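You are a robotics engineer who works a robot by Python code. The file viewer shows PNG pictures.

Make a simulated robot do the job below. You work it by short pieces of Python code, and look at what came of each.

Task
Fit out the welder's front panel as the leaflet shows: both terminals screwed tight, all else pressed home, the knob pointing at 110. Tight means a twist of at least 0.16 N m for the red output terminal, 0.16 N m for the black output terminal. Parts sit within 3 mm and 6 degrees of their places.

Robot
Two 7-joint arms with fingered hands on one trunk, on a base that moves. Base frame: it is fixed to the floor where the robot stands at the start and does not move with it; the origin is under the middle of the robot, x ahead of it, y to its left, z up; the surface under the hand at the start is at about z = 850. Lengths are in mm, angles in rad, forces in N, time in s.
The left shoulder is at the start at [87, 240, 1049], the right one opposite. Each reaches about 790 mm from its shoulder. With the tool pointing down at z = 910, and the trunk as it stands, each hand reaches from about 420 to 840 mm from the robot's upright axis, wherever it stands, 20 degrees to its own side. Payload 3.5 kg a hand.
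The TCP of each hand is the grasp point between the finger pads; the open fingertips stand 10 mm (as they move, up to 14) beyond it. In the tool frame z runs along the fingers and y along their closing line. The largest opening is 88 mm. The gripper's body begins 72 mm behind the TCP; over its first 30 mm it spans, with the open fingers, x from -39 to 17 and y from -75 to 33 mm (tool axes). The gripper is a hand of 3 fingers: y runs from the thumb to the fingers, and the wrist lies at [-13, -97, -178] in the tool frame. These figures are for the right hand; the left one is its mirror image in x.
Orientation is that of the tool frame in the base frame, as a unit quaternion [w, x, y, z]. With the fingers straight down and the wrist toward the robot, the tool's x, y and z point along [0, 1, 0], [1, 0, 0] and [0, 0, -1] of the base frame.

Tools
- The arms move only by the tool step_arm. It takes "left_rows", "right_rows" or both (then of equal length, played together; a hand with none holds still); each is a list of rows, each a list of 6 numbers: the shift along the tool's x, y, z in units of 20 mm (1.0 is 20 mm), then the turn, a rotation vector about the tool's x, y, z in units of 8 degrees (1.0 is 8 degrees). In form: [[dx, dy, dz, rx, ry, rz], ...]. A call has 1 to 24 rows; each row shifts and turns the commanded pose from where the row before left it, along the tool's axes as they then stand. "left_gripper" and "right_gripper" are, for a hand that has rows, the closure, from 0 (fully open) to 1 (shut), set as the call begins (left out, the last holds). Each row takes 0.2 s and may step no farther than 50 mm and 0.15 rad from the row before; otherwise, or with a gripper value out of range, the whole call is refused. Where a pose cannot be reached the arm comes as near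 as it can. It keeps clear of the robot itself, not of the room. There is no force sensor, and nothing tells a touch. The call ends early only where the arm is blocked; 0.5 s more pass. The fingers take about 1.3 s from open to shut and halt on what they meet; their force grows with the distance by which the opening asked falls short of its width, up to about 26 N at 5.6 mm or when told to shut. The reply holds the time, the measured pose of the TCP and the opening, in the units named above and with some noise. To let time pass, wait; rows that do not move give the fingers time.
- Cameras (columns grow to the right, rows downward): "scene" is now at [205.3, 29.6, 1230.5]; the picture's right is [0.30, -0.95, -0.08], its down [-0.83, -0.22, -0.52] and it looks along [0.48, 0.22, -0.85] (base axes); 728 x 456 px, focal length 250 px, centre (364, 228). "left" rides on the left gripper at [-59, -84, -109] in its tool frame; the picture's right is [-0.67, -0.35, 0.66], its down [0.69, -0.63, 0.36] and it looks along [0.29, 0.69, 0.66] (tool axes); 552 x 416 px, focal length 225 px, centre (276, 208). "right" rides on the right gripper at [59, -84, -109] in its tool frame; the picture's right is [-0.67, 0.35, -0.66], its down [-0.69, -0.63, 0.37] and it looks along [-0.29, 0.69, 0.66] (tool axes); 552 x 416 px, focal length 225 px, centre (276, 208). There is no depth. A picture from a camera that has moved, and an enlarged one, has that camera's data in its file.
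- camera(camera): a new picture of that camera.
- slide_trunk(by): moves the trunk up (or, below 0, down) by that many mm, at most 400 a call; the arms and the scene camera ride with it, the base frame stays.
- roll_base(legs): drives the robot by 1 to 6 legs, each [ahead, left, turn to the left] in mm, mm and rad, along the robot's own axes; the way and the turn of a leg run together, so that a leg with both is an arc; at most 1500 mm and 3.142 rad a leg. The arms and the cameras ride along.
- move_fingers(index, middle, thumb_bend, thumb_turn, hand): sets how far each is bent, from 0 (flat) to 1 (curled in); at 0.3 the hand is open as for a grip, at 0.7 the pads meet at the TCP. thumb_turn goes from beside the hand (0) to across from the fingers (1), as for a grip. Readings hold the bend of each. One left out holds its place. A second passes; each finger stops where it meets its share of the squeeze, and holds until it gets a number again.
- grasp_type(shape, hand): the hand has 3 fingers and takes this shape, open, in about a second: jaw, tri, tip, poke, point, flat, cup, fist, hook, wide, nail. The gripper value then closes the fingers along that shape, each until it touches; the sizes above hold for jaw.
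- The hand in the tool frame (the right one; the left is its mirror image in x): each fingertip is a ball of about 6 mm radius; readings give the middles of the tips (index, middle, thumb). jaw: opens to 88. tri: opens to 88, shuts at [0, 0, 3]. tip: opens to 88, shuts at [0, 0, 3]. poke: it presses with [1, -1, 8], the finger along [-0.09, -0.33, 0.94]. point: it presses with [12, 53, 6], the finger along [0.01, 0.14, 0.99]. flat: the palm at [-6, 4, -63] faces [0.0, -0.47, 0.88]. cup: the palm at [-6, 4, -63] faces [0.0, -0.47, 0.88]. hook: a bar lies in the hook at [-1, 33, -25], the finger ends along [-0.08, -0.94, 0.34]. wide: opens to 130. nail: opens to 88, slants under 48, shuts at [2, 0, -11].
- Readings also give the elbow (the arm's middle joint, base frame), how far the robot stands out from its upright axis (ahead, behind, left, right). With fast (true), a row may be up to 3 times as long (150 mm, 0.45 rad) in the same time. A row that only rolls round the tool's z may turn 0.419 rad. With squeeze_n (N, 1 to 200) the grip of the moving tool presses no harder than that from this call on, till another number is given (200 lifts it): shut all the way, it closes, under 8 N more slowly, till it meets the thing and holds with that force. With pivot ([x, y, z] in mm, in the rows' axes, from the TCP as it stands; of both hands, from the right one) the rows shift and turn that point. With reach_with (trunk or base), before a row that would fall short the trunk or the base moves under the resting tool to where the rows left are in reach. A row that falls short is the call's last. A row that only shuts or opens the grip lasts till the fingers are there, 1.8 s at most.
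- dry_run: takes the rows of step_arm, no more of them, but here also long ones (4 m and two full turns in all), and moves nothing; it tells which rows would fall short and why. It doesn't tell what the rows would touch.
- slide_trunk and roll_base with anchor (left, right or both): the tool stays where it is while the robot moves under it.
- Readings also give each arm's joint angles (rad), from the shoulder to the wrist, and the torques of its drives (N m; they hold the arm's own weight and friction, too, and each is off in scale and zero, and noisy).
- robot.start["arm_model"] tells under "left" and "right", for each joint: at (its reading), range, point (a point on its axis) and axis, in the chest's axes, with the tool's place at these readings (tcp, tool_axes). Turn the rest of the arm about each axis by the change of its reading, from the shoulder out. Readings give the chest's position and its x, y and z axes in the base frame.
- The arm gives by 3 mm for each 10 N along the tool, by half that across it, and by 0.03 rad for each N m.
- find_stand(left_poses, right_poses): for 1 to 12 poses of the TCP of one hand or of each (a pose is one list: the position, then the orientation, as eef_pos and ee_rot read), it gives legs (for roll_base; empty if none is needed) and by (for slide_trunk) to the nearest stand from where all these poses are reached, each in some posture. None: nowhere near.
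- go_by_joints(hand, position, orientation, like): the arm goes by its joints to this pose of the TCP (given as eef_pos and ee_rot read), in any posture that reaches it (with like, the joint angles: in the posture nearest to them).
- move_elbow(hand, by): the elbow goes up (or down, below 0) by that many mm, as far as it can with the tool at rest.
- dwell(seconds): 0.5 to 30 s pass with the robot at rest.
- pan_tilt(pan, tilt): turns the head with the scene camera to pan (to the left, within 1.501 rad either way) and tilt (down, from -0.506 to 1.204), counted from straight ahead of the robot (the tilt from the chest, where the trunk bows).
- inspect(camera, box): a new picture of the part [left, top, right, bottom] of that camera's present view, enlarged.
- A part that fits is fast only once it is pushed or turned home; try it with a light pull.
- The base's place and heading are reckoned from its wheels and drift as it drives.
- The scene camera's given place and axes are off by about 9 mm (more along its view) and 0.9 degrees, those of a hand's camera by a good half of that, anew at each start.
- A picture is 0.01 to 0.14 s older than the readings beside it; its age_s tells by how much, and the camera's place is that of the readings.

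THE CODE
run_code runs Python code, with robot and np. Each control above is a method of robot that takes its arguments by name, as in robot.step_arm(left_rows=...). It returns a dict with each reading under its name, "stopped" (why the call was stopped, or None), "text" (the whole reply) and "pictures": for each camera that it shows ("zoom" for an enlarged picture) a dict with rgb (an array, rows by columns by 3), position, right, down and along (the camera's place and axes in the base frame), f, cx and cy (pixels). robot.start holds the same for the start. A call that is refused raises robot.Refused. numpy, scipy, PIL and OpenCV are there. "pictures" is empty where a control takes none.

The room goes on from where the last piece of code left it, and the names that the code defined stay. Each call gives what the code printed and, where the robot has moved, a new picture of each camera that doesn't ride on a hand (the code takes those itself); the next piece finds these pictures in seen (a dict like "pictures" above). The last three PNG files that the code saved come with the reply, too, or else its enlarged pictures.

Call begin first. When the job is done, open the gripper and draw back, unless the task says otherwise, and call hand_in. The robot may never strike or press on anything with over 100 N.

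Request:
begin()

```text
The code runs in /workdir/runs/start0.
time: 0.0
left_eef_pos: [346.6, 375.1, 1207.2]
left_ee_rot: [0.0, 0.707, 0.707, -0.001]
left_width: 87.9
left_shape: jaw
left_bend: [0.3, 0.3, 0.3, 0.97]
left_fingertips: [[-4.9, 49.5, 2.6], [9.2, 50.0, 3.2], [-0.6, -49.6, 1.5]]
left_joint angles: [0.082, 1.885, 1.267, 1.843, 2.845, -2.466, 1.574]
left_joint torques: [3.11, 5.79, 4.52, -2.99, 0.08, 0.07, 0.15]
left_elbow: [121.5, 518.2, 1165.5]
right_eef_pos: [473.3, 1.8, 1118.6]
right_ee_rot: [-0.001, 0.708, 0.707, 0.0]
right_width: 87.8
right_shape: jaw
right_bend: [0.3, 0.3, 0.3, 0.97]
right_fingertips: [[4.7, 49.6, 2.2], [-9.2, 50.0, 2.5], [-0.3, -50.6, 1.3]]
right_joint angles: [2.77, 0.841, -1.813, 1.808, -1.73, 1.482, -2.122]
right_joint torques: [8.31, 3.21, 4.41, -5.43, -0.29, -0.22, 0.04]
right_elbow: [272.5, -281.0, 1324.3]
trunk travel left (down, up): [-143.0, 312.0]
robot x, y, heading: [2.0, 2.6, 0.006]
stands out: [538.0, 235.0, 586.0, 339.0]
chest position: [49.7, 0.9, 1058.7]
chest axes: [[0.9666, -0.0004, -0.2562], [0.0, 1.0, -0.0014], [0.2562, 0.0014, 0.9666]]
head pan, tilt: [0.312, 0.777]
at 0 s; pictures: scene
```

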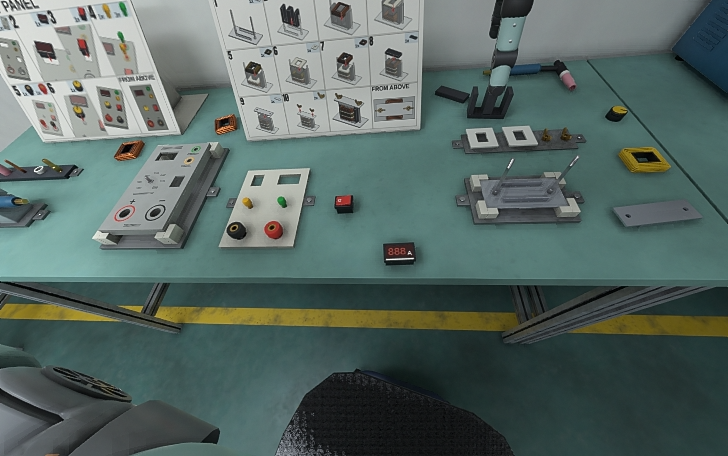

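```python
print(robot.start.keys())
print(robot.start['arm_model'])
from PIL import Image
def save(p,name):
    Image.fromarray(np.asarray(p['rgb']).astype('uint8')).save(name)
r=robot.inspect(camera='scene',box=[0,0,200,150]); save(r['pictures']['zoom'],'a.png')
print(r['text'])
r=robot.inspect(camera='scene',box=[80,120,330,270]); save(r['pictures']['zoom'],'b.png')
```

```text
dict_keys(['stopped', 'text', 'time', 'left_eef_pos', 'left_ee_rot', 'left_width', 'left_shape', 'left_bend', 'left_fingertips', 'left_joint angles', 'left_joint torques', 'left_elbow', 'right_eef_pos', 'right_ee_rot', 'right_width', 'right_shape', 'right_bend', 'right_fingertips', 'right_joint angles', 'right_joint torques', 'right_elbow', 'trunk travel left (down, up)', 'robot x, y, heading', 'stands out', 'chest position', 'chest axes', 'head pan, tilt', 'pictures', 'arm_model'])
{'left': {'at': [0.08203, 1.88478, 1.26693, 1.84272, 2.84419, -2.46528, 1.57464], 'range': [[-1.15192, 2.96706], [-0.40143, 2.56563], [-2.56563, 2.56563], [0.03491, 2.51327], [-2.86234, 2.86234], [-2.86234, 2.86234], [-3.00197, 3.00197]], 'point': [[36.5, 171.5, 0.8], [38.1, 238.9, 1.0], [37.9, 324.8, 29.0], [43.7, 516.5, 121.1], [64.5, 490.6, 211.1], [105.4, 384.4, 368.7], [148.7, 384.5, 334.8]], 'axis': [[0.0012, -0.9549, -0.2968], [0.9964, -0.0239, 0.0812], [0.0024, -0.9507, -0.31], [0.9761, 0.0697, -0.2061], [-0.2102, 0.5464, -0.8107], [-0.9274, 0.0038, -0.374], [-0.7877, -0.0014, 0.6161]], 'slides': [False, False, False, False, False, False, False], 'tcp': [244.9, 372.0, 221.9], 'tool_axes': [[-0.0002, 1.0, 0.0019], [0.9661, -0.0003, 0.2583], [0.2583, 0.0019, -0.9661]]}, 'right': {'at': [2.76984, 0.84212, -1.81305, 1.80816, -1.7298, 1.48248, -2.12215], 'range': [[-1.15192, 2.96706], [-0.40143, 2.56563], [-2.56563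, 2.56563], [0.03491, 2.51327], [-2.86234, 2.86234], [-2.86234, 2.86234], [-3.00197, 3.00197]], 'point': [[36.7, -174.5, 0.4], [43.8, -230.6, 37.1], [71.7, -253.9, 119.8], [148.4, -282.1, 316.2], [189.2, -197.0, 333.6], [251.5, -13.9, 314.3], [294.9, -13.8, 280.4]], 'axis': [[-0.0005, -0.9557, 0.2942], [0.9327, -0.1066, -0.3444], [0.3086, -0.2582, 0.9155], [-0.8608, 0.3338, 0.3843], [0.3209, 0.9419, -0.0994], [-0.0593, 0.4577, -0.8872], [0.7883, 0.0024, -0.6153]], 'slides': [False, False, False, False, False, False, False], 'tcp': [391.2, -0.7, 167.7], 'tool_axes': [[0.0004, 1.0, 0.0045], [0.9658, -0.0016, 0.2593], [0.2593, 0.0043, -0.9658]]}}
3.04 times; it has an f, cx and cy of its own
at 0 s; pictures: a.png, b.png
```

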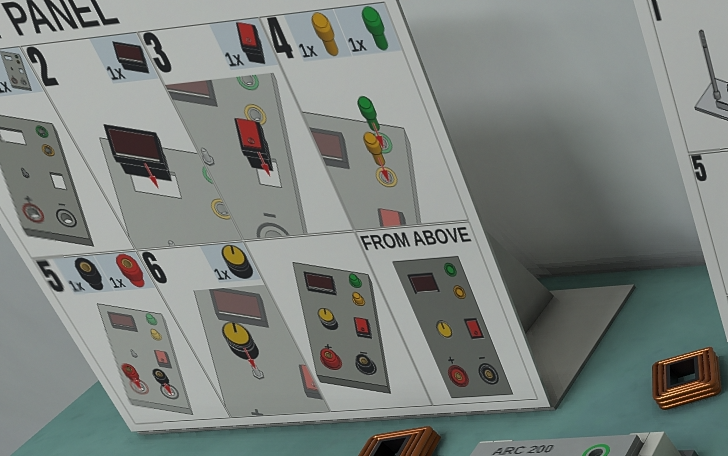

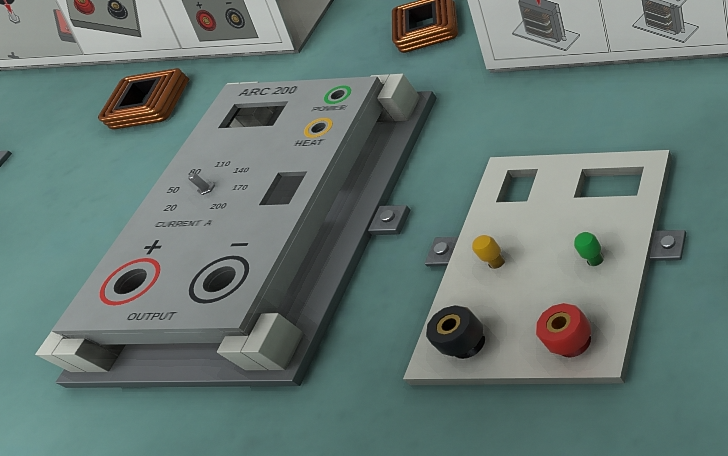

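```python
r=robot.pan_tilt(pan=0.75,tilt=0.55); print(r['text'])
r=robot.camera(camera='scene'); p=r['pictures']['scene']; save(p,'a.png')
print({k:v for k,v in p.items() if k!='rgb'})
r=robot.camera(camera='left'); save(r['pictures']['left'],'b.png')
r=robot.camera(camera='right'); save(r['pictures']['right'],'c.png')
```

```text
time: 1.3
left_eef_pos: [346.7, 374.7, 1207.4]
left_ee_rot: [0.0, 0.707, 0.707, -0.001]
left_width: 87.9
left_shape: jaw
left_bend: [0.3, 0.3, 0.3, 0.97]
left_fingertips: [[-4.9, 49.5, 2.6], [9.2, 50.0, 3.2], [-0.6, -49.6, 1.5]]
left_joint angles: [0.082, 1.887, 1.267, 1.841, 2.845, -2.464, 1.574]
left_joint torques: [3.23, 5.6, 4.59, -3.02, 0.1, 0.09, 0.15]
left_elbow: [121.5, 518.2, 1165.5]
right_eef_pos: [473.1, 2.2, 1118.7]
right_ee_rot: [-0.001, 0.708, 0.707, 0.0]
right_width: 87.8
right_shape: jaw
right_bend: [0.3, 0.3, 0.3, 0.97]
right_fingertips: [[4.7, 49.6, 2.2], [-9.2, 50.0, 2.5], [-0.3, -50.6, 1.3]]
right_joint angles: [2.77, 0.84, -1.813, 1.806, -1.728, 1.484, -2.124]
right_joint torques: [8.3, 2.92, 4.47, -5.5, -0.28, -0.22, 0.03]
right_elbow: [272.5, -281.0, 1324.3]
trunk travel left (down, up): [-143.0, 312.0]
robot x, y, heading: [2.0, 2.6, 0.006]
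stands out: [538.0, 235.0, 586.0, 338.0]
chest position: [49.7, 0.9, 1058.7]
chest axes: [[0.9666, -0.0004, -0.2562], [0.0, 1.0, -0.0014], [0.2562, 0.0014, 0.9666]]
head pan, tilt: [0.75, 0.55]
{'position': array([ 198.6,   70.5, 1254.8]), 'right': array([ 0.6592, -0.7316, -0.1737]), 'down': array([-0.5878, -0.3574, -0.7258]), 'along': array([ 0.4689,  0.5806, -0.6656]), 'f': 250.3, 'cx': 364.0, 'cy': 228.0, 'age_s': 0.049}
at 1 s; pictures: scene, a.png, b.png, c.png
```

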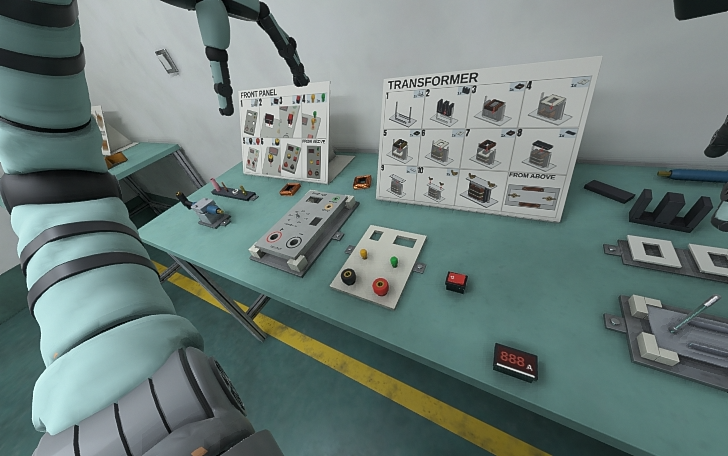

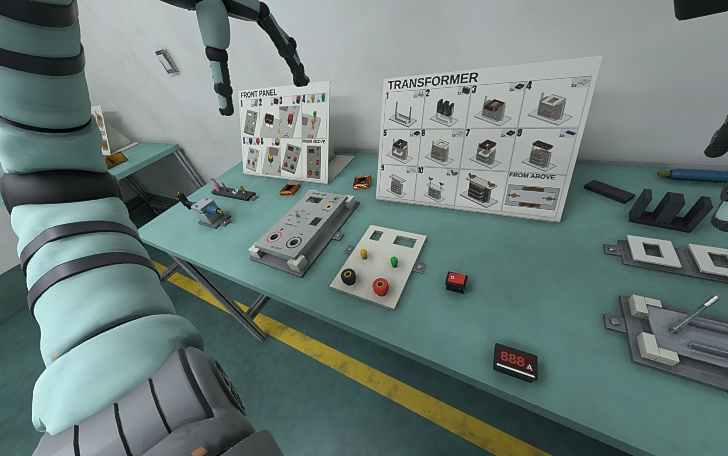

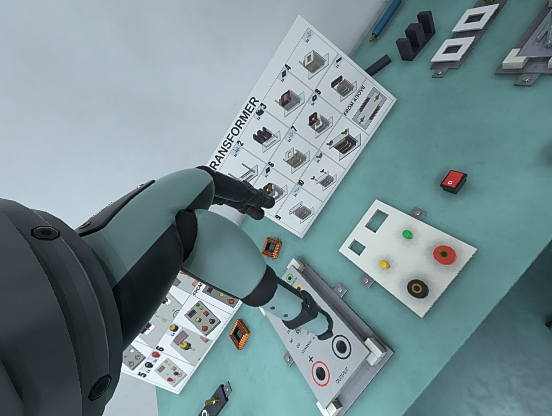

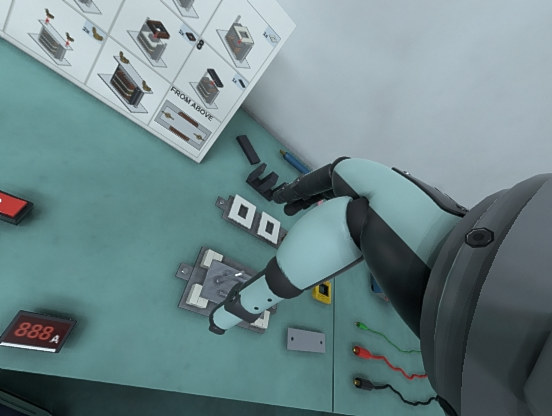

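```python
r=robot.inspect(camera='scene',box=[225,80,345,190]); save(r['pictures']['zoom'],'a.png'); print(r['text'])
r=robot.inspect(camera='scene',box=[240,180,440,320]); save(r['pictures']['zoom'],'b.png')
r=robot.inspect(camera='scene',box=[130,160,280,250]); save(r['pictures']['zoom'],'c.png')
```

```text
4.15 times; it has an f, cx and cy of its own
at 1 s; pictures: a.png, b.png, c.png
```

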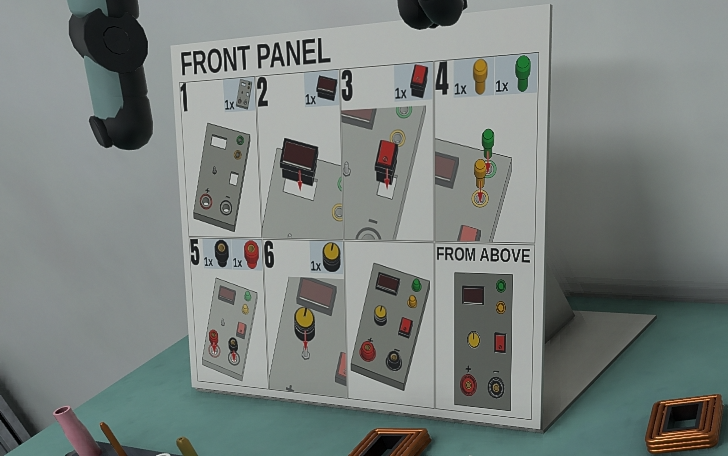

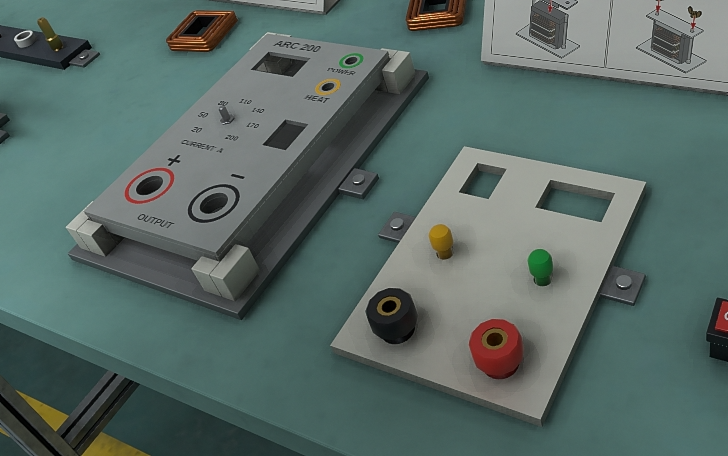

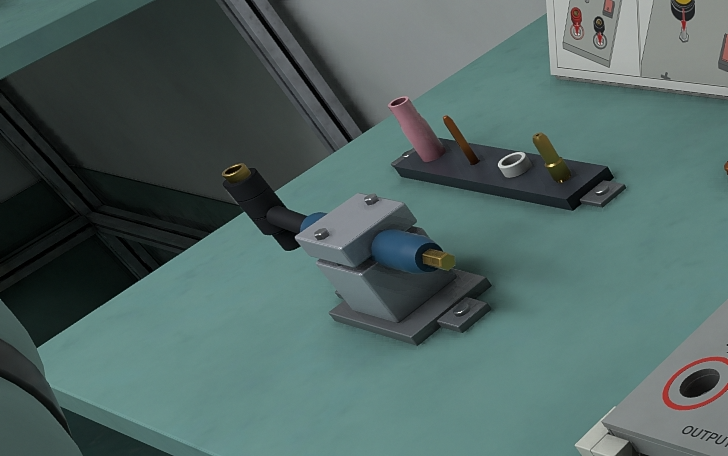

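```python
import cv2, pickle, os
from scipy.spatial.transform import Rotation as Rot
np.set_printoptions(precision=2,suppress=True,linewidth=150)
def ray(p,u,v):
    d=np.array(p['along'])+np.array(p['right'])*(u-p['cx'])/p['f']+np.array(p['down'])*(v-p['cy'])/p['f']
    return np.array(p['position'],float),d/np.linalg.norm(d)
def onz(p,u,v,z):
    o,d=ray(p,u,v); return o+d*(z-o[2])/d[2]
def proj(p,X):
    q=np.array(X,float)-np.array(p['position']); z=q@np.array(p['along'])
    return np.stack([p['cx']+p['f']*(q@np.array(p['right']))/z,p['cy']+p['f']*(q@np.array(p['down']))/z],-1)
def tri(obs):
    A=np.zeros((3,3));b=np.zeros(3)
    for p,u,v in obs:
        o,d=ray(p,u,v);M=np.eye(3)-np.outer(d,d);A+=M;b+=M@o
    X=np.linalg.solve(A,b)
    res=[np.linalg.norm(np.cross(X-ray(p,u,v)[0],ray(p,u,v)[1])) for p,u,v in obs]
    return X,np.array(res)
def zoom(cam,box,name=None):
    r=robot.inspect(camera=cam,box=[int(round(b)) for b in box]); p=r['pictures']['zoom']
    if name: save(p,name)
    return p
def cam(c,name=None):
    r=robot.camera(camera=c); p=r['pictures'][c]
    if name: save(p,name)
    return p
z1=zoom('scene',[240,88,330,144],'a.png')
z2=zoom('scene',[250,132,340,188],'b.png')
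z3=zoom('scene',[430,255,560,395],'c.png')
s0=robot.start['pictures']['scene']
for n,(u,v) in dict(meter=(399,255),sw=(344,206),knob=(617,116),black=(236,233),red=(274,232),yel=(247,205),grn=(282,205),pred=(124,214),pblk=(155,213),shaft=(151,181),pm=(167,157),ps=(177,181)).items():
    print(n,onz(s0,u,v,860),onz(s0,u,v,880))
```

```text
meter [377.99  54.16 860.  ] [368.67  52.83 880.  ]
sw [448.4  174.17 860.  ] [435.27 166.37 880.  ]
knob [ 813.25 -314.32  860.  ] [ 780.43 -295.75  880.  ]
black [343.96 344.67 860.  ] [336.47 327.66 880.  ]
red [363.84 277.08 860.  ] [355.29 263.72 880.  ]
yel [404.73 358.48 860.  ] [393.96 340.73 880.  ]
grn [421.67 290.63 860.  ] [409.99 276.54 880.  ]
pred [323.11 594.5  860.  ] [316.75 564.01 880.  ]
pblk [341.54 531.59 860.  ] [334.19 504.5  880.  ]
shaft [409.23 603.7  860.  ] [398.22 572.71 880.  ]
pm [479.9  620.42 860.  ] [465.07 588.53 880.  ]
ps [423.24 544.55 860.  ] [411.48 516.75 880.  ]
at 1 s; pictures: a.png, b.png, c.png
```

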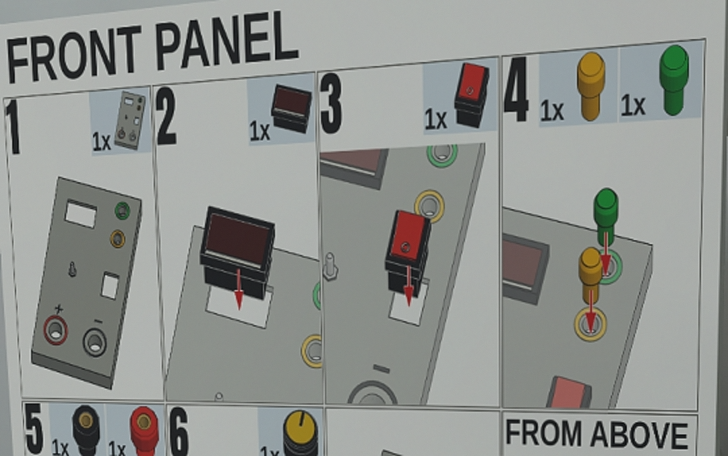

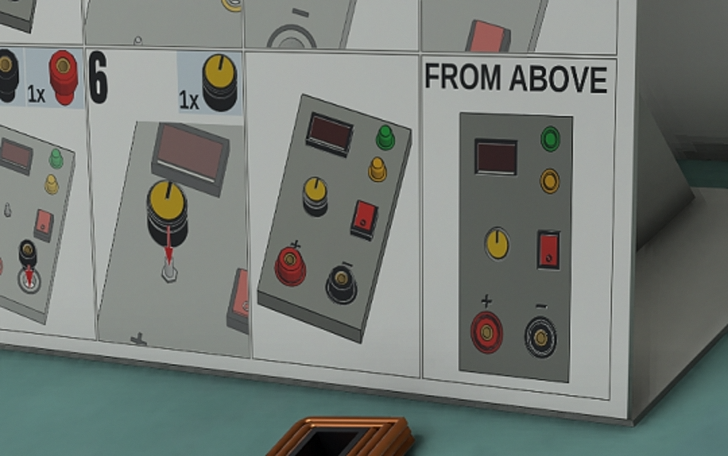

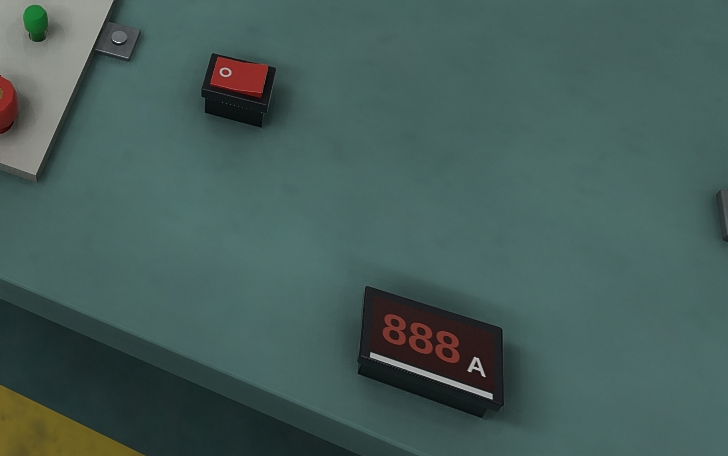

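```python
for uv in [(0,277),(200,278),(400,279),(728,279)]:
    print(onz(s0,*uv,850))
for uv in [(97,238),(165,235),(210,143),(158,145)]:
    print('panel',onz(s0,*uv,885))
for uv in [(220,246),(294,246),(310,169),(248,170)]:
    print('tray',onz(s0,*uv,860))
for uv in [(245,140),(420,129),(42,140),(180,133)]:
    print('leaflets',onz(s0,*uv,850))
r=robot.pan_tilt(pan=-0.35,tilt=0.55)
p=cam('scene','a.png'); sR=p
print(proj(p,[800,-305,870]))
u,v=proj(p,[800,-305,870])
zoom('scene',[u-60,v-38,u+60,v+38],'b.png')
r=robot.pan_tilt(pan=0.3,tilt=1.15)
```

```text
[152.36 735.04 850.  ]
[254.28 365.13 850.  ]
[342.79  43.9  850.  ]
[ 467.93 -401.15  850.  ]
panel [260.74 564.7  885.  ]
panel [298.54 445.02 885.  ]
panel [521.18 511.08 885.  ]
panel [489.08 630.16 885.  ]
tray [313.19 358.25 860.  ]
tray [347.77 229.43 860.  ]
tray [520.7  275.52 860.  ]
tray [487.6  406.55 860.  ]
leaflets [581.52 477.6  850.  ]
leaflets [703.31  80.93 850.  ]
leaflets [ 462.54 1041.41  850.  ]
leaflets [569.01 664.32 850.  ]
[374.36 163.5 ]
at 4 s; pictures: scene, a.png, b.png
```

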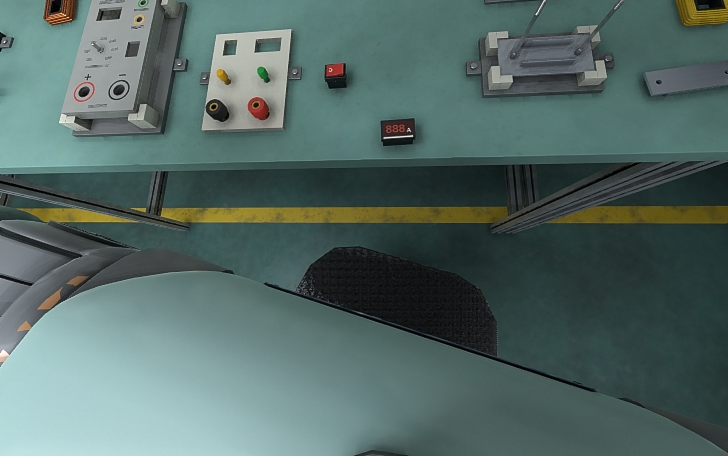

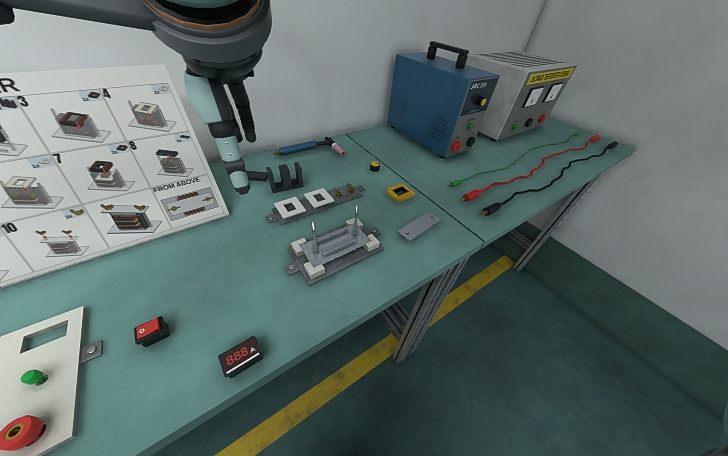

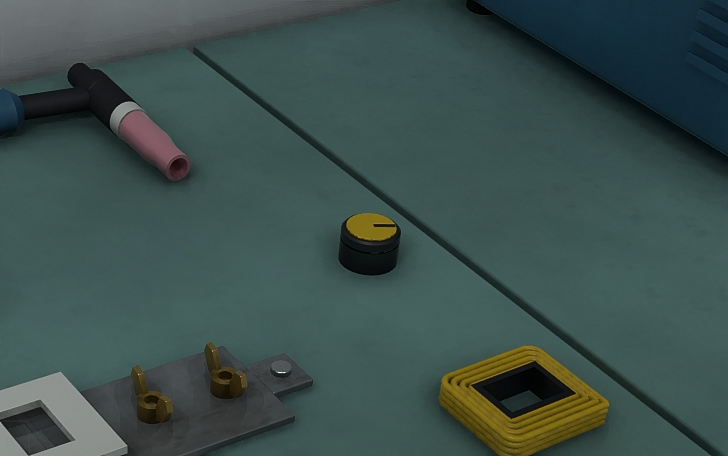

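```python
r=robot.pan_tilt(pan=1.5,tilt=0.7)
print(robot.start['stands out'])
```

```text
[538.0, 235.0, 586.0, 339.0]
at 6 s; pictures: scene
```

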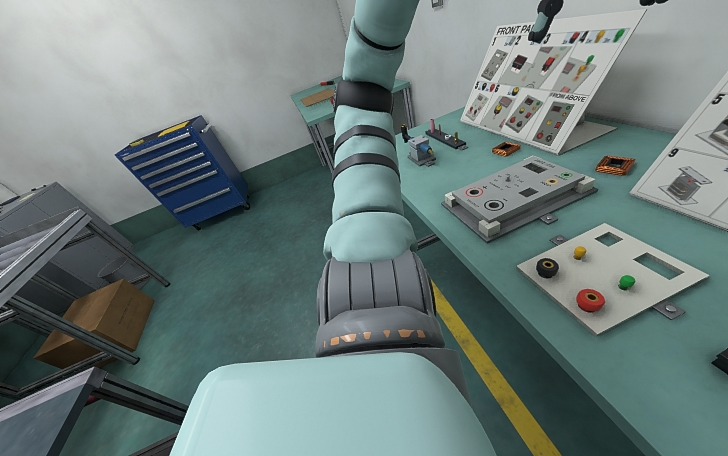

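```python
TH=0.271
A_=np.array([np.cos(TH),np.sin(TH),0]); L_=np.array([-np.sin(TH),np.cos(TH),0]); Z_=np.array([0,0,1.])
def al(X): return np.array([X@A_,X@L_,X[2]])
def B(a,l,z): return a*A_+l*L_+z*Z_
p=seen['scene']
for uv,z in [((168,285),0),((137,360),0),((95,367),850),((95,367),700),((82,210),900),((200,230),0),((248,208),0)]:
    print(uv,z,al(onz(p,*uv,z)))
def Rdown(yaw):
    # tool pointing down, tool y along heading yaw
    y=np.array([np.cos(yaw),np.sin(yaw),0]); z=np.array([0,0,-1.]); x=np.cross(y,z)
    return np.stack([x,y,z],1)
def q_of(R):
    q=Rot.from_matrix(R).as_quat(); return [float(q[3]),float(q[0]),float(q[1]),float(q[2])]
def R_of(q): return Rot.from_quat([q[1],q[2],q[3],q[0]]).as_matrix()
print(Rdown(0),q_of(Rdown(0)))
poses=[list(B(372,-48,870))+q_of(Rdown(TH)), list(B(470,48,870))+q_of(Rdown(TH)),list(B(600,440,900))+q_of(Rdown(TH)),list(B(500,380,900))+q_of(Rdown(TH+1.57)),list(B(440,440,900))+q_of(Rdown(TH)),list(B(440,440,900))+q_of(Rdown(TH+1.2))]
print(robot.find_stand(right_poses=[[float(x) for x in q] for q in poses])['text'])
```

```text
(168, 285) 0 [-1324.27  1918.97     0.  ]
(137, 360) 0 [-1349.29  1280.11     0.  ]
(95, 367) 850 [-436.56  486.67  850.  ]
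(95, 367) 700 [-652.83  644.43  700.  ]
(82, 210) 900 [-926.62 1462.81  900.  ]
(200, 230) 0 [-1175.86  2625.82     0.  ]
(248, 208) 0 [-647.06 2670.26    0.  ]
[[-0.  1.  0.]
 [ 1.  0.  0.]
 [ 0.  0. -1.]] [0.0, 0.7071067811865475, 0.7071067811865475, 0.0]
legs: [[0.0, 375.0, 0.0]]
by: 0.0
at 6 s; pictures: scene
```

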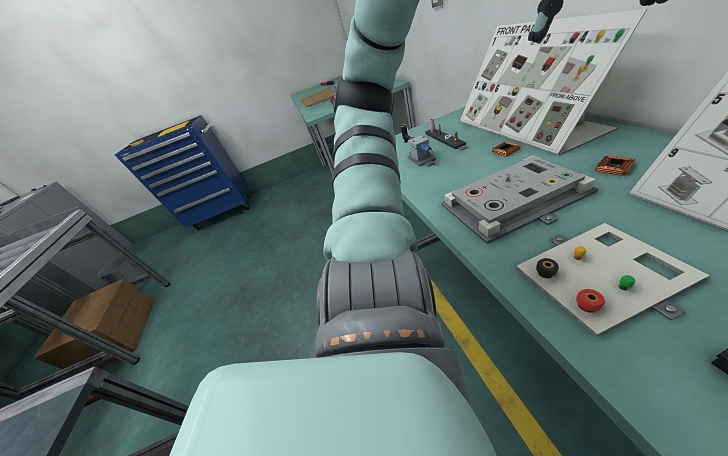

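```python
def show(r,h=None):
    ks=['time','stopped','robot x, y, heading','chest position']
    for hh in ([h] if h else ['left','right']):
        ks+=[hh+'_eef_pos',hh+'_ee_rot',hh+'_width',hh+'_joint angles']
    print({k:r.get(k) for k in ks})
r=robot.roll_base(legs=[[0,0,0.265],[-30,450,0]]); print(r['text'])
r=robot.pan_tilt(pan=0,tilt=0.75)
```

```text
time: 9.9
left_eef_pos: [83.5, 877.2, 1207.1]
left_ee_rot: [-0.001, 0.605, 0.796, -0.001]
left_width: 87.9
left_shape: jaw
left_bend: [0.3, 0.3, 0.3, 0.97]
left_fingertips: [[-4.9, 49.5, 2.6], [9.2, 50.0, 3.2], [-0.6, -49.6, 1.5]]
left_joint angles: [0.082, 1.888, 1.265, 1.843, 2.845, -2.463, 1.574]
left_joint torques: [3.17, 5.16, 4.84, -3.67, 0.05, -0.01, 0.12]
left_elbow: [-172.8, 958.3, 1164.7]
right_eef_pos: [305.9, 551.4, 1117.8]
right_ee_rot: [-0.002, 0.605, 0.796, 0.0]
right_width: 87.9
right_shape: jaw
right_bend: [0.3, 0.3, 0.3, 0.97]
right_fingertips: [[4.7, 49.6, 2.2], [-9.2, 50.0, 2.5], [-0.3, -50.6, 1.3]]
right_joint angles: [2.77, 0.845, -1.813, 1.808, -1.73, 1.484, -2.124]
right_joint torques: [8.74, 2.64, 4.84, -5.41, -0.22, -0.17, 0.02]
right_elbow: [188.3, 226.3, 1326.2]
trunk travel left (down, up): [-143.0, 312.0]
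robot x, y, heading: [-150.8, 427.6, 0.268]
stands out: [538.0, 261.0, 584.0, 343.0]
chest position: [-103.1, 437.9, 1058.8]
chest axes: [[0.931, 0.2601, -0.2562], [-0.2689, 0.9632, 0.0007], [0.2469, 0.0683, 0.9666]]
head pan, tilt: [1.499, 0.702]
at 12 s; pictures: scene
```

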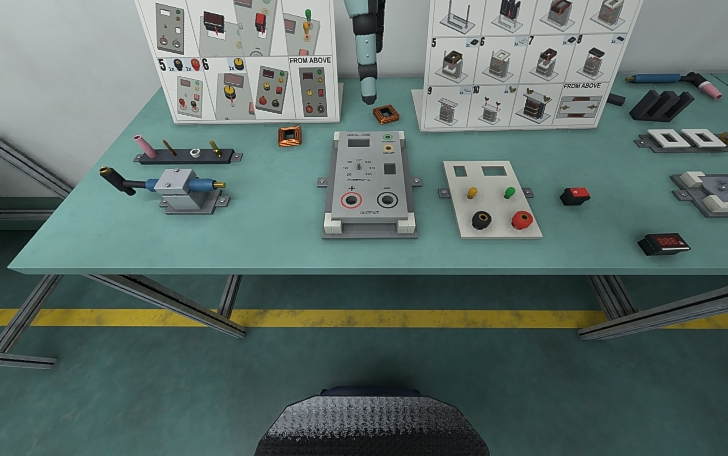

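```python
s1=seen['scene']
zp=zoom('scene',[300,120,440,245],'a.png')
zs=zoom('scene',[335,150,385,185],'b.png')
zt=zoom('scene',[430,150,600,245],'c.png')
AM=robot.start['arm_model']
def fk_chest(h,q):
    m=AM[h]; R=np.eye(3); t=np.zeros(3)
    pts=[];axs=[]
    for i in range(7):
        a=np.array(m['axis'][i]);a=a/np.linalg.norm(a); p=np.array(m['point'][i])
        pts.append(R@p+t);axs.append(R@a)
        Ri=Rot.from_rotvec(a*(q[i]-m['at'][i])).as_matrix()
        t=R@(p-Ri@p)+t; R=R@Ri
    return R@np.array(m['tcp'])+t, R@np.array(m['tool_axes']).T, np.array(pts),np.array(axs)
def fk(h,q,r):
    C=np.array(r['chest axes']).T; c=np.array(r['chest position'])
    p,R,pts,axs=fk_chest(h,q)
    return C@p+c,C@R,pts@C.T+c,axs@C.T
p,R,pts,axs=fk('right',r['right_joint angles'],r)
print(p,r['right_eef_pos'],q_of(R),r['right_ee_rot']); print(pts)
```

```text
[ 302.16  552.03 1121.01] [306.1, 555.2, 1117.8] [0.0002599724171114439, 0.605354706219557, 0.795953323036306, 0.0019798029290654232] [0.0, 0.605, 0.796, 0.0]
[[ -22.61  280.68 1050.03]
 [   8.13  231.06 1083.76]
 [  60.74  221.76 1156.61]
 [ 188.08  228.53 1326.87]
 [ 207.52  322.3  1333.21]
 [ 211.66  513.51 1298.51]
 [ 243.71  522.45 1254.63]]
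at 12 s; pictures: a.png, b.png, c.png
```

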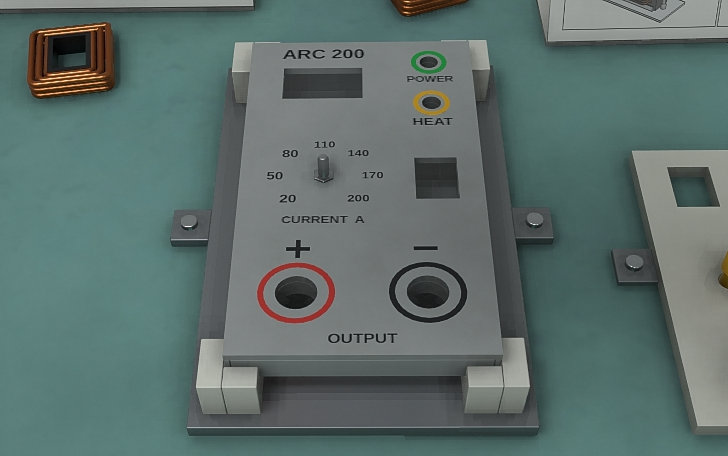

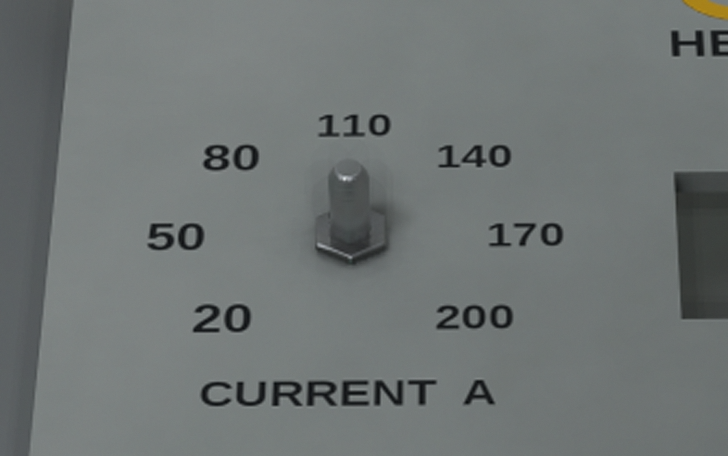

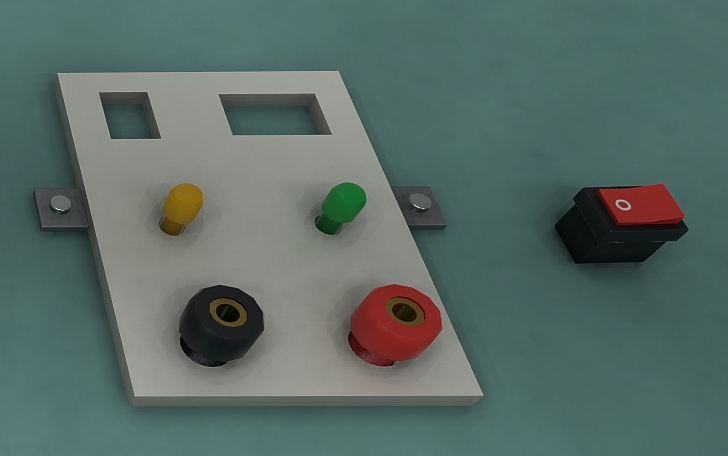

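```python
r=robot.camera(camera='right'); print(r.keys(), r['text'])
for i in range(5):
    r=robot.dwell(seconds=0.5); print(r['right_eef_pos'],r['right_ee_rot'],r['left_eef_pos'],r['robot x, y, heading'],r['chest position'])
for i in range(4):
    p=cam('right'); print(p['position'],[list(p[k]) for k in ['right','down','along']],p['f'])
for n,(u,v) in dict(pred=(296,292),pblk=(428,291),shaft=(323,176),pm=(322,83),ps=(436,178),g=(428,62),y=(431,103),c1=(223,355),c2=(502,354),c3=(468,41),c4=(252,42)).items():
    print(n,al(onz(zp,u,v,885)))
```

```text
dict_keys(['stopped', 'text', 'taken', 'pictures']) taken
[306.1, 555.2, 1117.8] [0.0, 0.605, 0.796, 0.0] [82.3, 880.0, 1207.2] [-150.7, 427.4, 0.268] [-103.8, 439.2, 1058.8]
[306.1, 555.2, 1117.8] [0.0, 0.605, 0.796, 0.0] [82.3, 880.0, 1207.2] [-150.7, 427.4, 0.268] [-103.8, 439.2, 1058.8]
[306.1, 555.2, 1117.8] [0.0, 0.605, 0.796, 0.0] [82.3, 880.0, 1207.2] [-150.7, 427.4, 0.268] [-103.8, 439.1, 1058.8]
[306.1, 555.2, 1117.8] [0.0, 0.605, 0.796, 0.0] [82.3, 880.0, 1207.2] [-150.7, 427.4, 0.268] [-103.8, 439.1, 1058.8]
[306.1, 555.2, 1117.8] [0.0, 0.605, 0.796, 0.0] [82.3, 880.0, 1207.2] [-150.7, 427.4, 0.268] [-103.8, 439.1, 1058.8]
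[ 207.8  588.4 1227.8] [[np.float64(0.5146), np.float64(-0.5523), np.float64(0.6559)], [np.float64(-0.4236), np.float64(-0.8288), np.float64(-0.3655)], [np.float64(0.7455), np.float64(-0.0897), np.float64(-0.6605)]] 225.4
[ 207.8  588.4 1227.8] [[np.float64(0.5146), np.float64(-0.5523), np.float64(0.6559)], [np.float64(-0.4236), np.float64(-0.8288), np.float64(-0.3655)], [np.float64(0.7455), np.float64(-0.0897), np.float64(-0.6605)]] 225.4
[ 207.8  588.4 1227.8] [[np.float64(0.5146), np.float64(-0.5523), np.float64(0.6559)], [np.float64(-0.4236), np.float64(-0.8288), np.float64(-0.3655)], [np.float64(0.7455), np.float64(-0.0897), np.float64(-0.6605)]] 225.4
[ 207.8  588.4 1227.8] [[np.float64(0.5146), np.float64(-0.5523), np.float64(0.6559)], [np.float64(-0.4236), np.float64(-0.8288), np.float64(-0.3655)], [np.float64(0.7455), np.float64(-0.0897), np.float64(-0.6605)]] 225.4
pred [456.63 473.4  885.  ]
pblk [457.36 409.67 885.  ]
shaft [534.53 461.29 885.  ]
pm [608.44 462.74 885.  ]
ps [533.2 401.7 885. ]
g [627.   401.28 885.  ]
y [591.7  401.34 885.  ]
c1 [419.65 506.01 885.  ]
c2 [420.43 377.35 885.  ]
c3 [646.17 376.6  885.  ]
c4 [644.89 504.66 885.  ]
at 14 s; pictures: scene
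```

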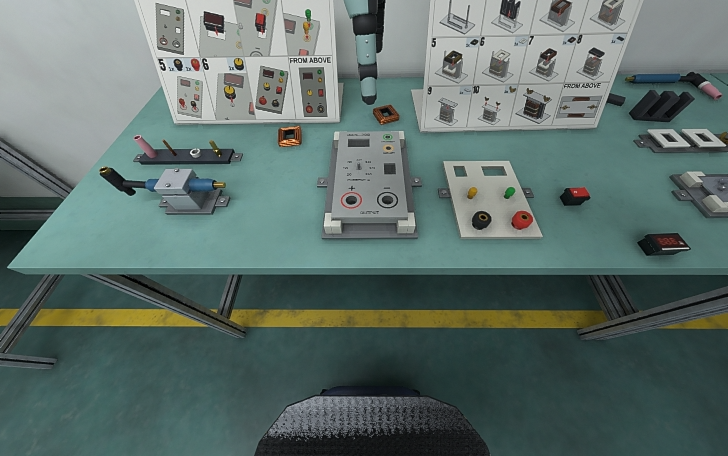

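```python
LAST={'r':r}
def upd(r):
    if 'right_eef_pos' in r: LAST['r']=r
    return r
def pose(h):
    r=LAST['r']; return np.array(r[h+'_eef_pos'],float),R_of(r[h+'_ee_rot'])
def mkrows(p0,R0,p1,R1,step=30.,rstep=0.12,n=None):
    rv=Rot.from_matrix(R0.T@R1).as_rotvec()
    if n is None: n=int(max(1,np.ceil(np.linalg.norm(p1-p0)/step),np.ceil(np.linalg.norm(rv)/rstep)))
    rows=[];R=R0.copy()
    for i in range(n):
        d=R.T@((p1-p0)/n)
        rows.append([float(x) for x in np.r_[d/20,rv/n/np.radians(8)]])
        R=R@Rot.from_rotvec(rv/n).as_matrix()
    return rows
def dry(h,way):
    p,R=pose(h);rows=[]
    for p1,R1 in way:
        rows+=mkrows(p,R,p1,R1,n=1);p,R=p1,R1
    return robot.dry_run(**{h+'_rows':rows})['text']
for nm,way in dict(
  meterhole=[(B(608,462,1000),Rdown(TH)),(B(608,462,900),Rdown(TH))],
  red=[(B(457,473,1000),Rdown(TH)),(B(457,473,900),Rdown(TH))],
  red_ccw=[(B(457,473,1000),Rdown(TH)),(B(457,473,900),Rdown(TH)),(B(457,473,900),Rdown(TH+0.5)),(B(457,473,900),Rdown(TH+1)),(B(457,473,900),Rdown(TH+1.5)),(B(457,473,900),Rdown(TH+2)),(B(457,473,900),Rdown(TH+2.5))],
  red_cw=[(B(457,473,1000),Rdown(TH)),(B(457,473,900),Rdown(TH)),(B(457,473,900),Rdown(TH-0.5)),(B(457,473,900),Rdown(TH-1)),(B(457,473,900),Rdown(TH-1.5))],
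  meter=[(B(372,-20,1000),Rdown(TH)),(B(372,-20,865),Rdown(TH))],
  sw=[(B(470,70,1000),Rdown(TH)),(B(470,70,865),Rdown(TH)),(B(470,70,865),Rdown(TH-0.8)),(B(470,70,865),Rdown(TH-1.57))],
  ).items():
    print(nm,dry('right',way))
```

```text
meterhole every row is in reach
right fingertips at the last pose, as now bent (base frame): [[506.0, 624.0, 900.0], [511.0, 611.0, 899.0], [412.0, 593.0, 901.0]]
red every row is in reach
right fingertips at the last pose, as now bent (base frame): [[358.0, 594.0, 900.0], [363.0, 581.0, 899.0], [264.0, 563.0, 901.0]]
red_ccw every row is in reach
right fingertips at the last pose, as now bent (base frame): [[265.0, 589.0, 900.0], [269.0, 603.0, 899.0], [359.0, 558.0, 901.0]]
red_cw every row is in reach
right fingertips at the last pose, as now bent (base frame): [[333.0, 532.0, 900.0], [320.0, 526.0, 899.0], [295.0, 623.0, 901.0]]
meter right hand would fall short: row 1, 2 (row 1: joint 7 at its end (1 is at the shoulder); short by 57.0 mm and 0.0 rad; another posture of the arm reaches the last pose; with reach_with the robot looks for a place from which the rows are in reach)
right fingertips at the last pose, as now bent (base frame): [[408.0, 96.0, 864.0], [412.0, 83.0, 863.0], [314.0, 65.0, 865.0]]
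sw every row is in reach
right fingertips at the last pose, as now bent (base frame): [[450.0, 146.0, 864.0], [437.0, 141.0, 863.0], [419.0, 240.0, 865.0]]
at 14 s; pictures: scene
```

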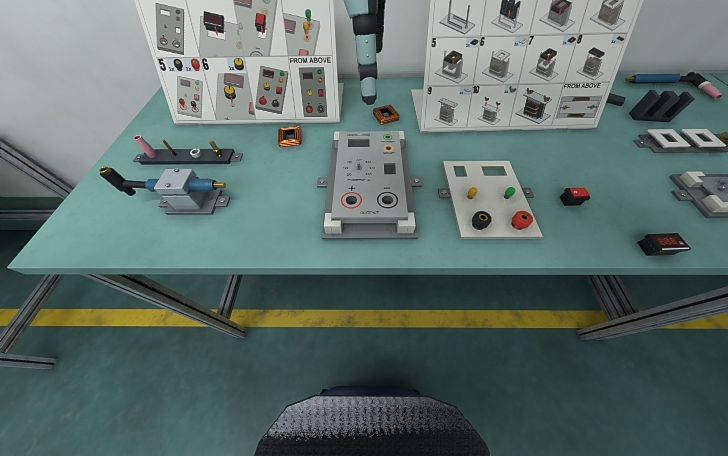

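```python
def play(h,rows,**kw):
    r=None
    for i in range(0,len(rows),24):
        r=upd(robot.step_arm(**{h+'_rows':rows[i:i+24]},**{(h+'_gripper' if k=='grip' else k):v for k,v in kw.items()}))
        if r['stopped']: print('STOPPED',r['stopped']); break
    return r
def err(h,p1,R1):
    p,R=pose(h); return al(p-p1),np.degrees(al(Rot.from_matrix(R@R1.T).as_rotvec()))
def go(h,p1,R1,step=35.,rstep=0.13,verbose=True,**kw):
    p,R=pose(h); r=play(h,mkrows(p,R,np.array(p1,float),R1,step,rstep),**kw)
    if verbose: print('go',al(pose(h)[0]),'err',*err(h,p1,R1),'w',r[h+'_width'],'t',r['time'])
    return r
upd(robot.dwell(seconds=0.5))
r=go('right',B(480,440,1020),Rdown(TH)); print(r['text'])
print(r['pictures'].keys())
p=cam('right','a.png')
```

```text
go [ 478.97  437.03 1019.5 ] err [-1.03 -2.97 -0.5 ] [-0.07  0.09 -0.  ] w 87.9 t 16.8
time: 16.8
left_eef_pos: [82.5, 880.0, 1207.1]
left_ee_rot: [0.001, 0.605, 0.797, -0.001]
left_width: 87.9
left_shape: jaw
left_bend: [0.3, 0.3, 0.3, 0.97]
left_fingertips: [[-4.9, 49.5, 2.6], [9.2, 50.0, 3.2], [-0.6, -49.6, 1.5]]
left_joint angles: [0.082, 1.885, 1.269, 1.84, 2.848, -2.47, 1.578]
left_joint torques: [3.16, 5.41, 4.63, -2.82, 0.18, -0.03, 0.17]
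left_elbow: [-171.1, 958.1, 1164.0]
right_eef_pos: [344.5, 549.3, 1019.5]
right_ee_rot: [0.0, 0.605, 0.796, -0.001]
right_width: 87.9
right_shape: jaw
right_bend: [0.3, 0.3, 0.3, 0.97]
right_fingertips: [[4.7, 49.6, 2.2], [-9.2, 50.0, 2.5], [-0.3, -50.6, 1.3]]
right_joint angles: [2.553, 0.834, -1.848, 1.913, -1.95, 1.346, -1.916]
right_joint torques: [10.26, 3.72, 5.41, -4.08, -0.24, -0.09, 0.02]
right_elbow: [237.7, 234.1, 1284.0]
right joints allow a turn about the tool's z of: [2.094, -0.873]
trunk travel left (down, up): [-143.0, 312.0]
robot x, y, heading: [-150.7, 427.4, 0.268]
stands out: [575.0, 261.0, 586.0, 349.0]
chest position: [-102.8, 438.7, 1057.0]
chest axes: [[0.9308, 0.2595, -0.2574], [-0.2689, 0.9632, -0.0013], [0.2476, 0.0705, 0.9663]]
head pan, tilt: [0.0, 0.749]
dict_keys([])
at 17 s; pictures: scene, a.png
```

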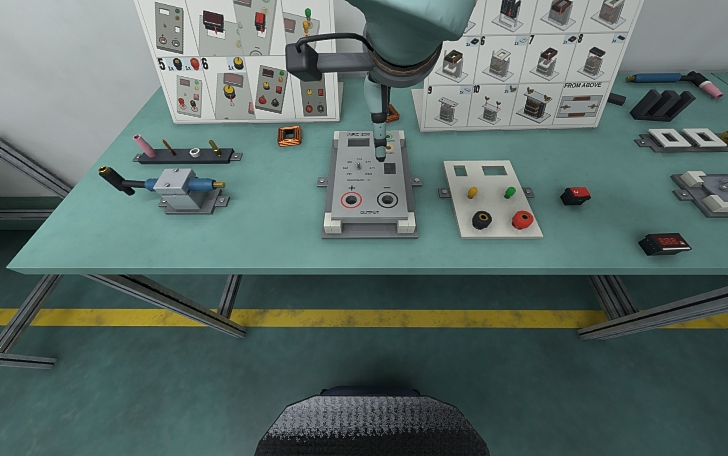

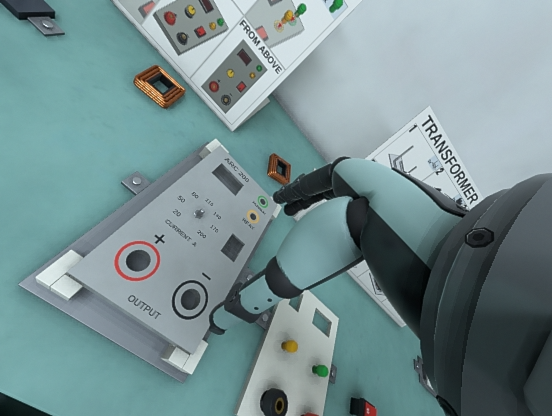

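```python
def gox(h,p1,R1,tol=0.35,it=2,**kw):
    r=go(h,p1,R1,verbose=False,**kw)
    for i in range(it):
        e,er=err(h,p1,R1)
        if r['stopped'] or (np.linalg.norm(e)<tol and np.linalg.norm(er)<0.3): break
        r=go(h,p1,R1,verbose=False)
    print('go',al(pose(h)[0]),'err',*err(h,p1,R1),'w',r[h+'_width'],'t',r['time'])
    return r
def zoomon(c,pts,name=None,margin=8,p=None):
    if p is None: p=cam(c)
    H,W=p['rgb'].shape[:2]
    uv=proj(p,np.array(pts)); lo=uv.min(0)-margin; hi=uv.max(0)+margin
    c_=(lo+hi)/2; s=max((hi-lo)[0]/W,(hi-lo)[1]/H,1/6.); s=min(s,1)
    hw=np.array([W,H])*s/2; c_=np.clip(c_,hw,np.array([W,H])-hw)
    return zoom(c,[*(c_-hw),*(c_+hw)],name)
PANEL=[B(430,500,885),B(430,380,885),B(645,380,885),B(645,500,885)]
cal=[]
def shot(h='right'):
    upd(robot.dwell(seconds=0.5))
    p=cam(h); z=zoomon(h,PANEL,p=p)
    return dict(full=p,z=z,pose=pose(h),r=LAST['r'])
cal.append(shot())
for a,l,z,yaw in [(520,380,990,0),(560,400,1020,-0.6),(500,400,1000,0.5),(540,480,1000,1.1),(550,520,1040,1.6),(520,440,960,1.5),(520,370,950,0.0),(450,370,1060,0.2)]:
    r=go('right',B(a,l,z),Rdown(TH+yaw))
    cal.append(shot())
def sheet(ims,name,cols=3,w=None):
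    ims=[np.asarray(i).astype('uint8') for i in ims]
    if w: ims=[cv2.resize(i,(w,int(i.shape[0]*w/i.shape[1])),interpolation=cv2.INTER_AREA) for i in ims]
    H=max(i.shape[0] for i in ims);W=max(i.shape[1] for i in ims); n=len(ims); rows=(n+cols-1)//cols
    out=np.zeros((rows*H,min(n,cols)*W,3),'uint8')
    for k,i in enumerate(ims): out[(k//cols)*H:(k//cols)*H+i.shape[0],(k%cols)*W:(k%cols)*W+i.shape[1]]=i
    Image.fromarray(out).save(name)
sheet([c['z']['rgb'] for c in cal],'a.png')
```

```text
go [518.59 382.02 991.4 ] err [-1.41  2.02  1.4 ] [-0.07  0.09 -0.  ] w 87.9 t 18.5
go [ 560.42  399.97 1019.5 ] err [ 0.42 -0.03 -0.5 ] [ 0.14  0.29 -0.11] w 87.9 t 20.4
go [ 500.69  399.76 1000.4 ] err [ 0.69 -0.24  0.4 ] [-0.03 -0.41  0.03] w 87.9 t 23.1
go [ 523.64  447.25 1000.7 ] err [-16.36 -32.75   0.7 ] [  0.12   0.32 -13.26] w 87.9 t 24.7
go [523.96 447.68 999.7 ] err [-26.04 -72.32 -40.3 ] [  0.16   0.33 -42.02] w 87.9 t 25.4
go [523.99 447.77 999.7 ] err [ 3.99  7.77 39.7 ] [  0.17   0.32 -36.29] w 87.9 t 26.2
go [520.44 371.12 951.3 ] err [0.44 1.12 1.3 ] [ 0.12 -0.34  0.16] w 87.9 t 28.6
go [ 449.75  370.32 1057.6 ] err [-0.25  0.32 -2.4 ] [ 0.    0.   -0.17] w 87.6 t 30.4
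at 31 s; pictures: scene, a.png
```

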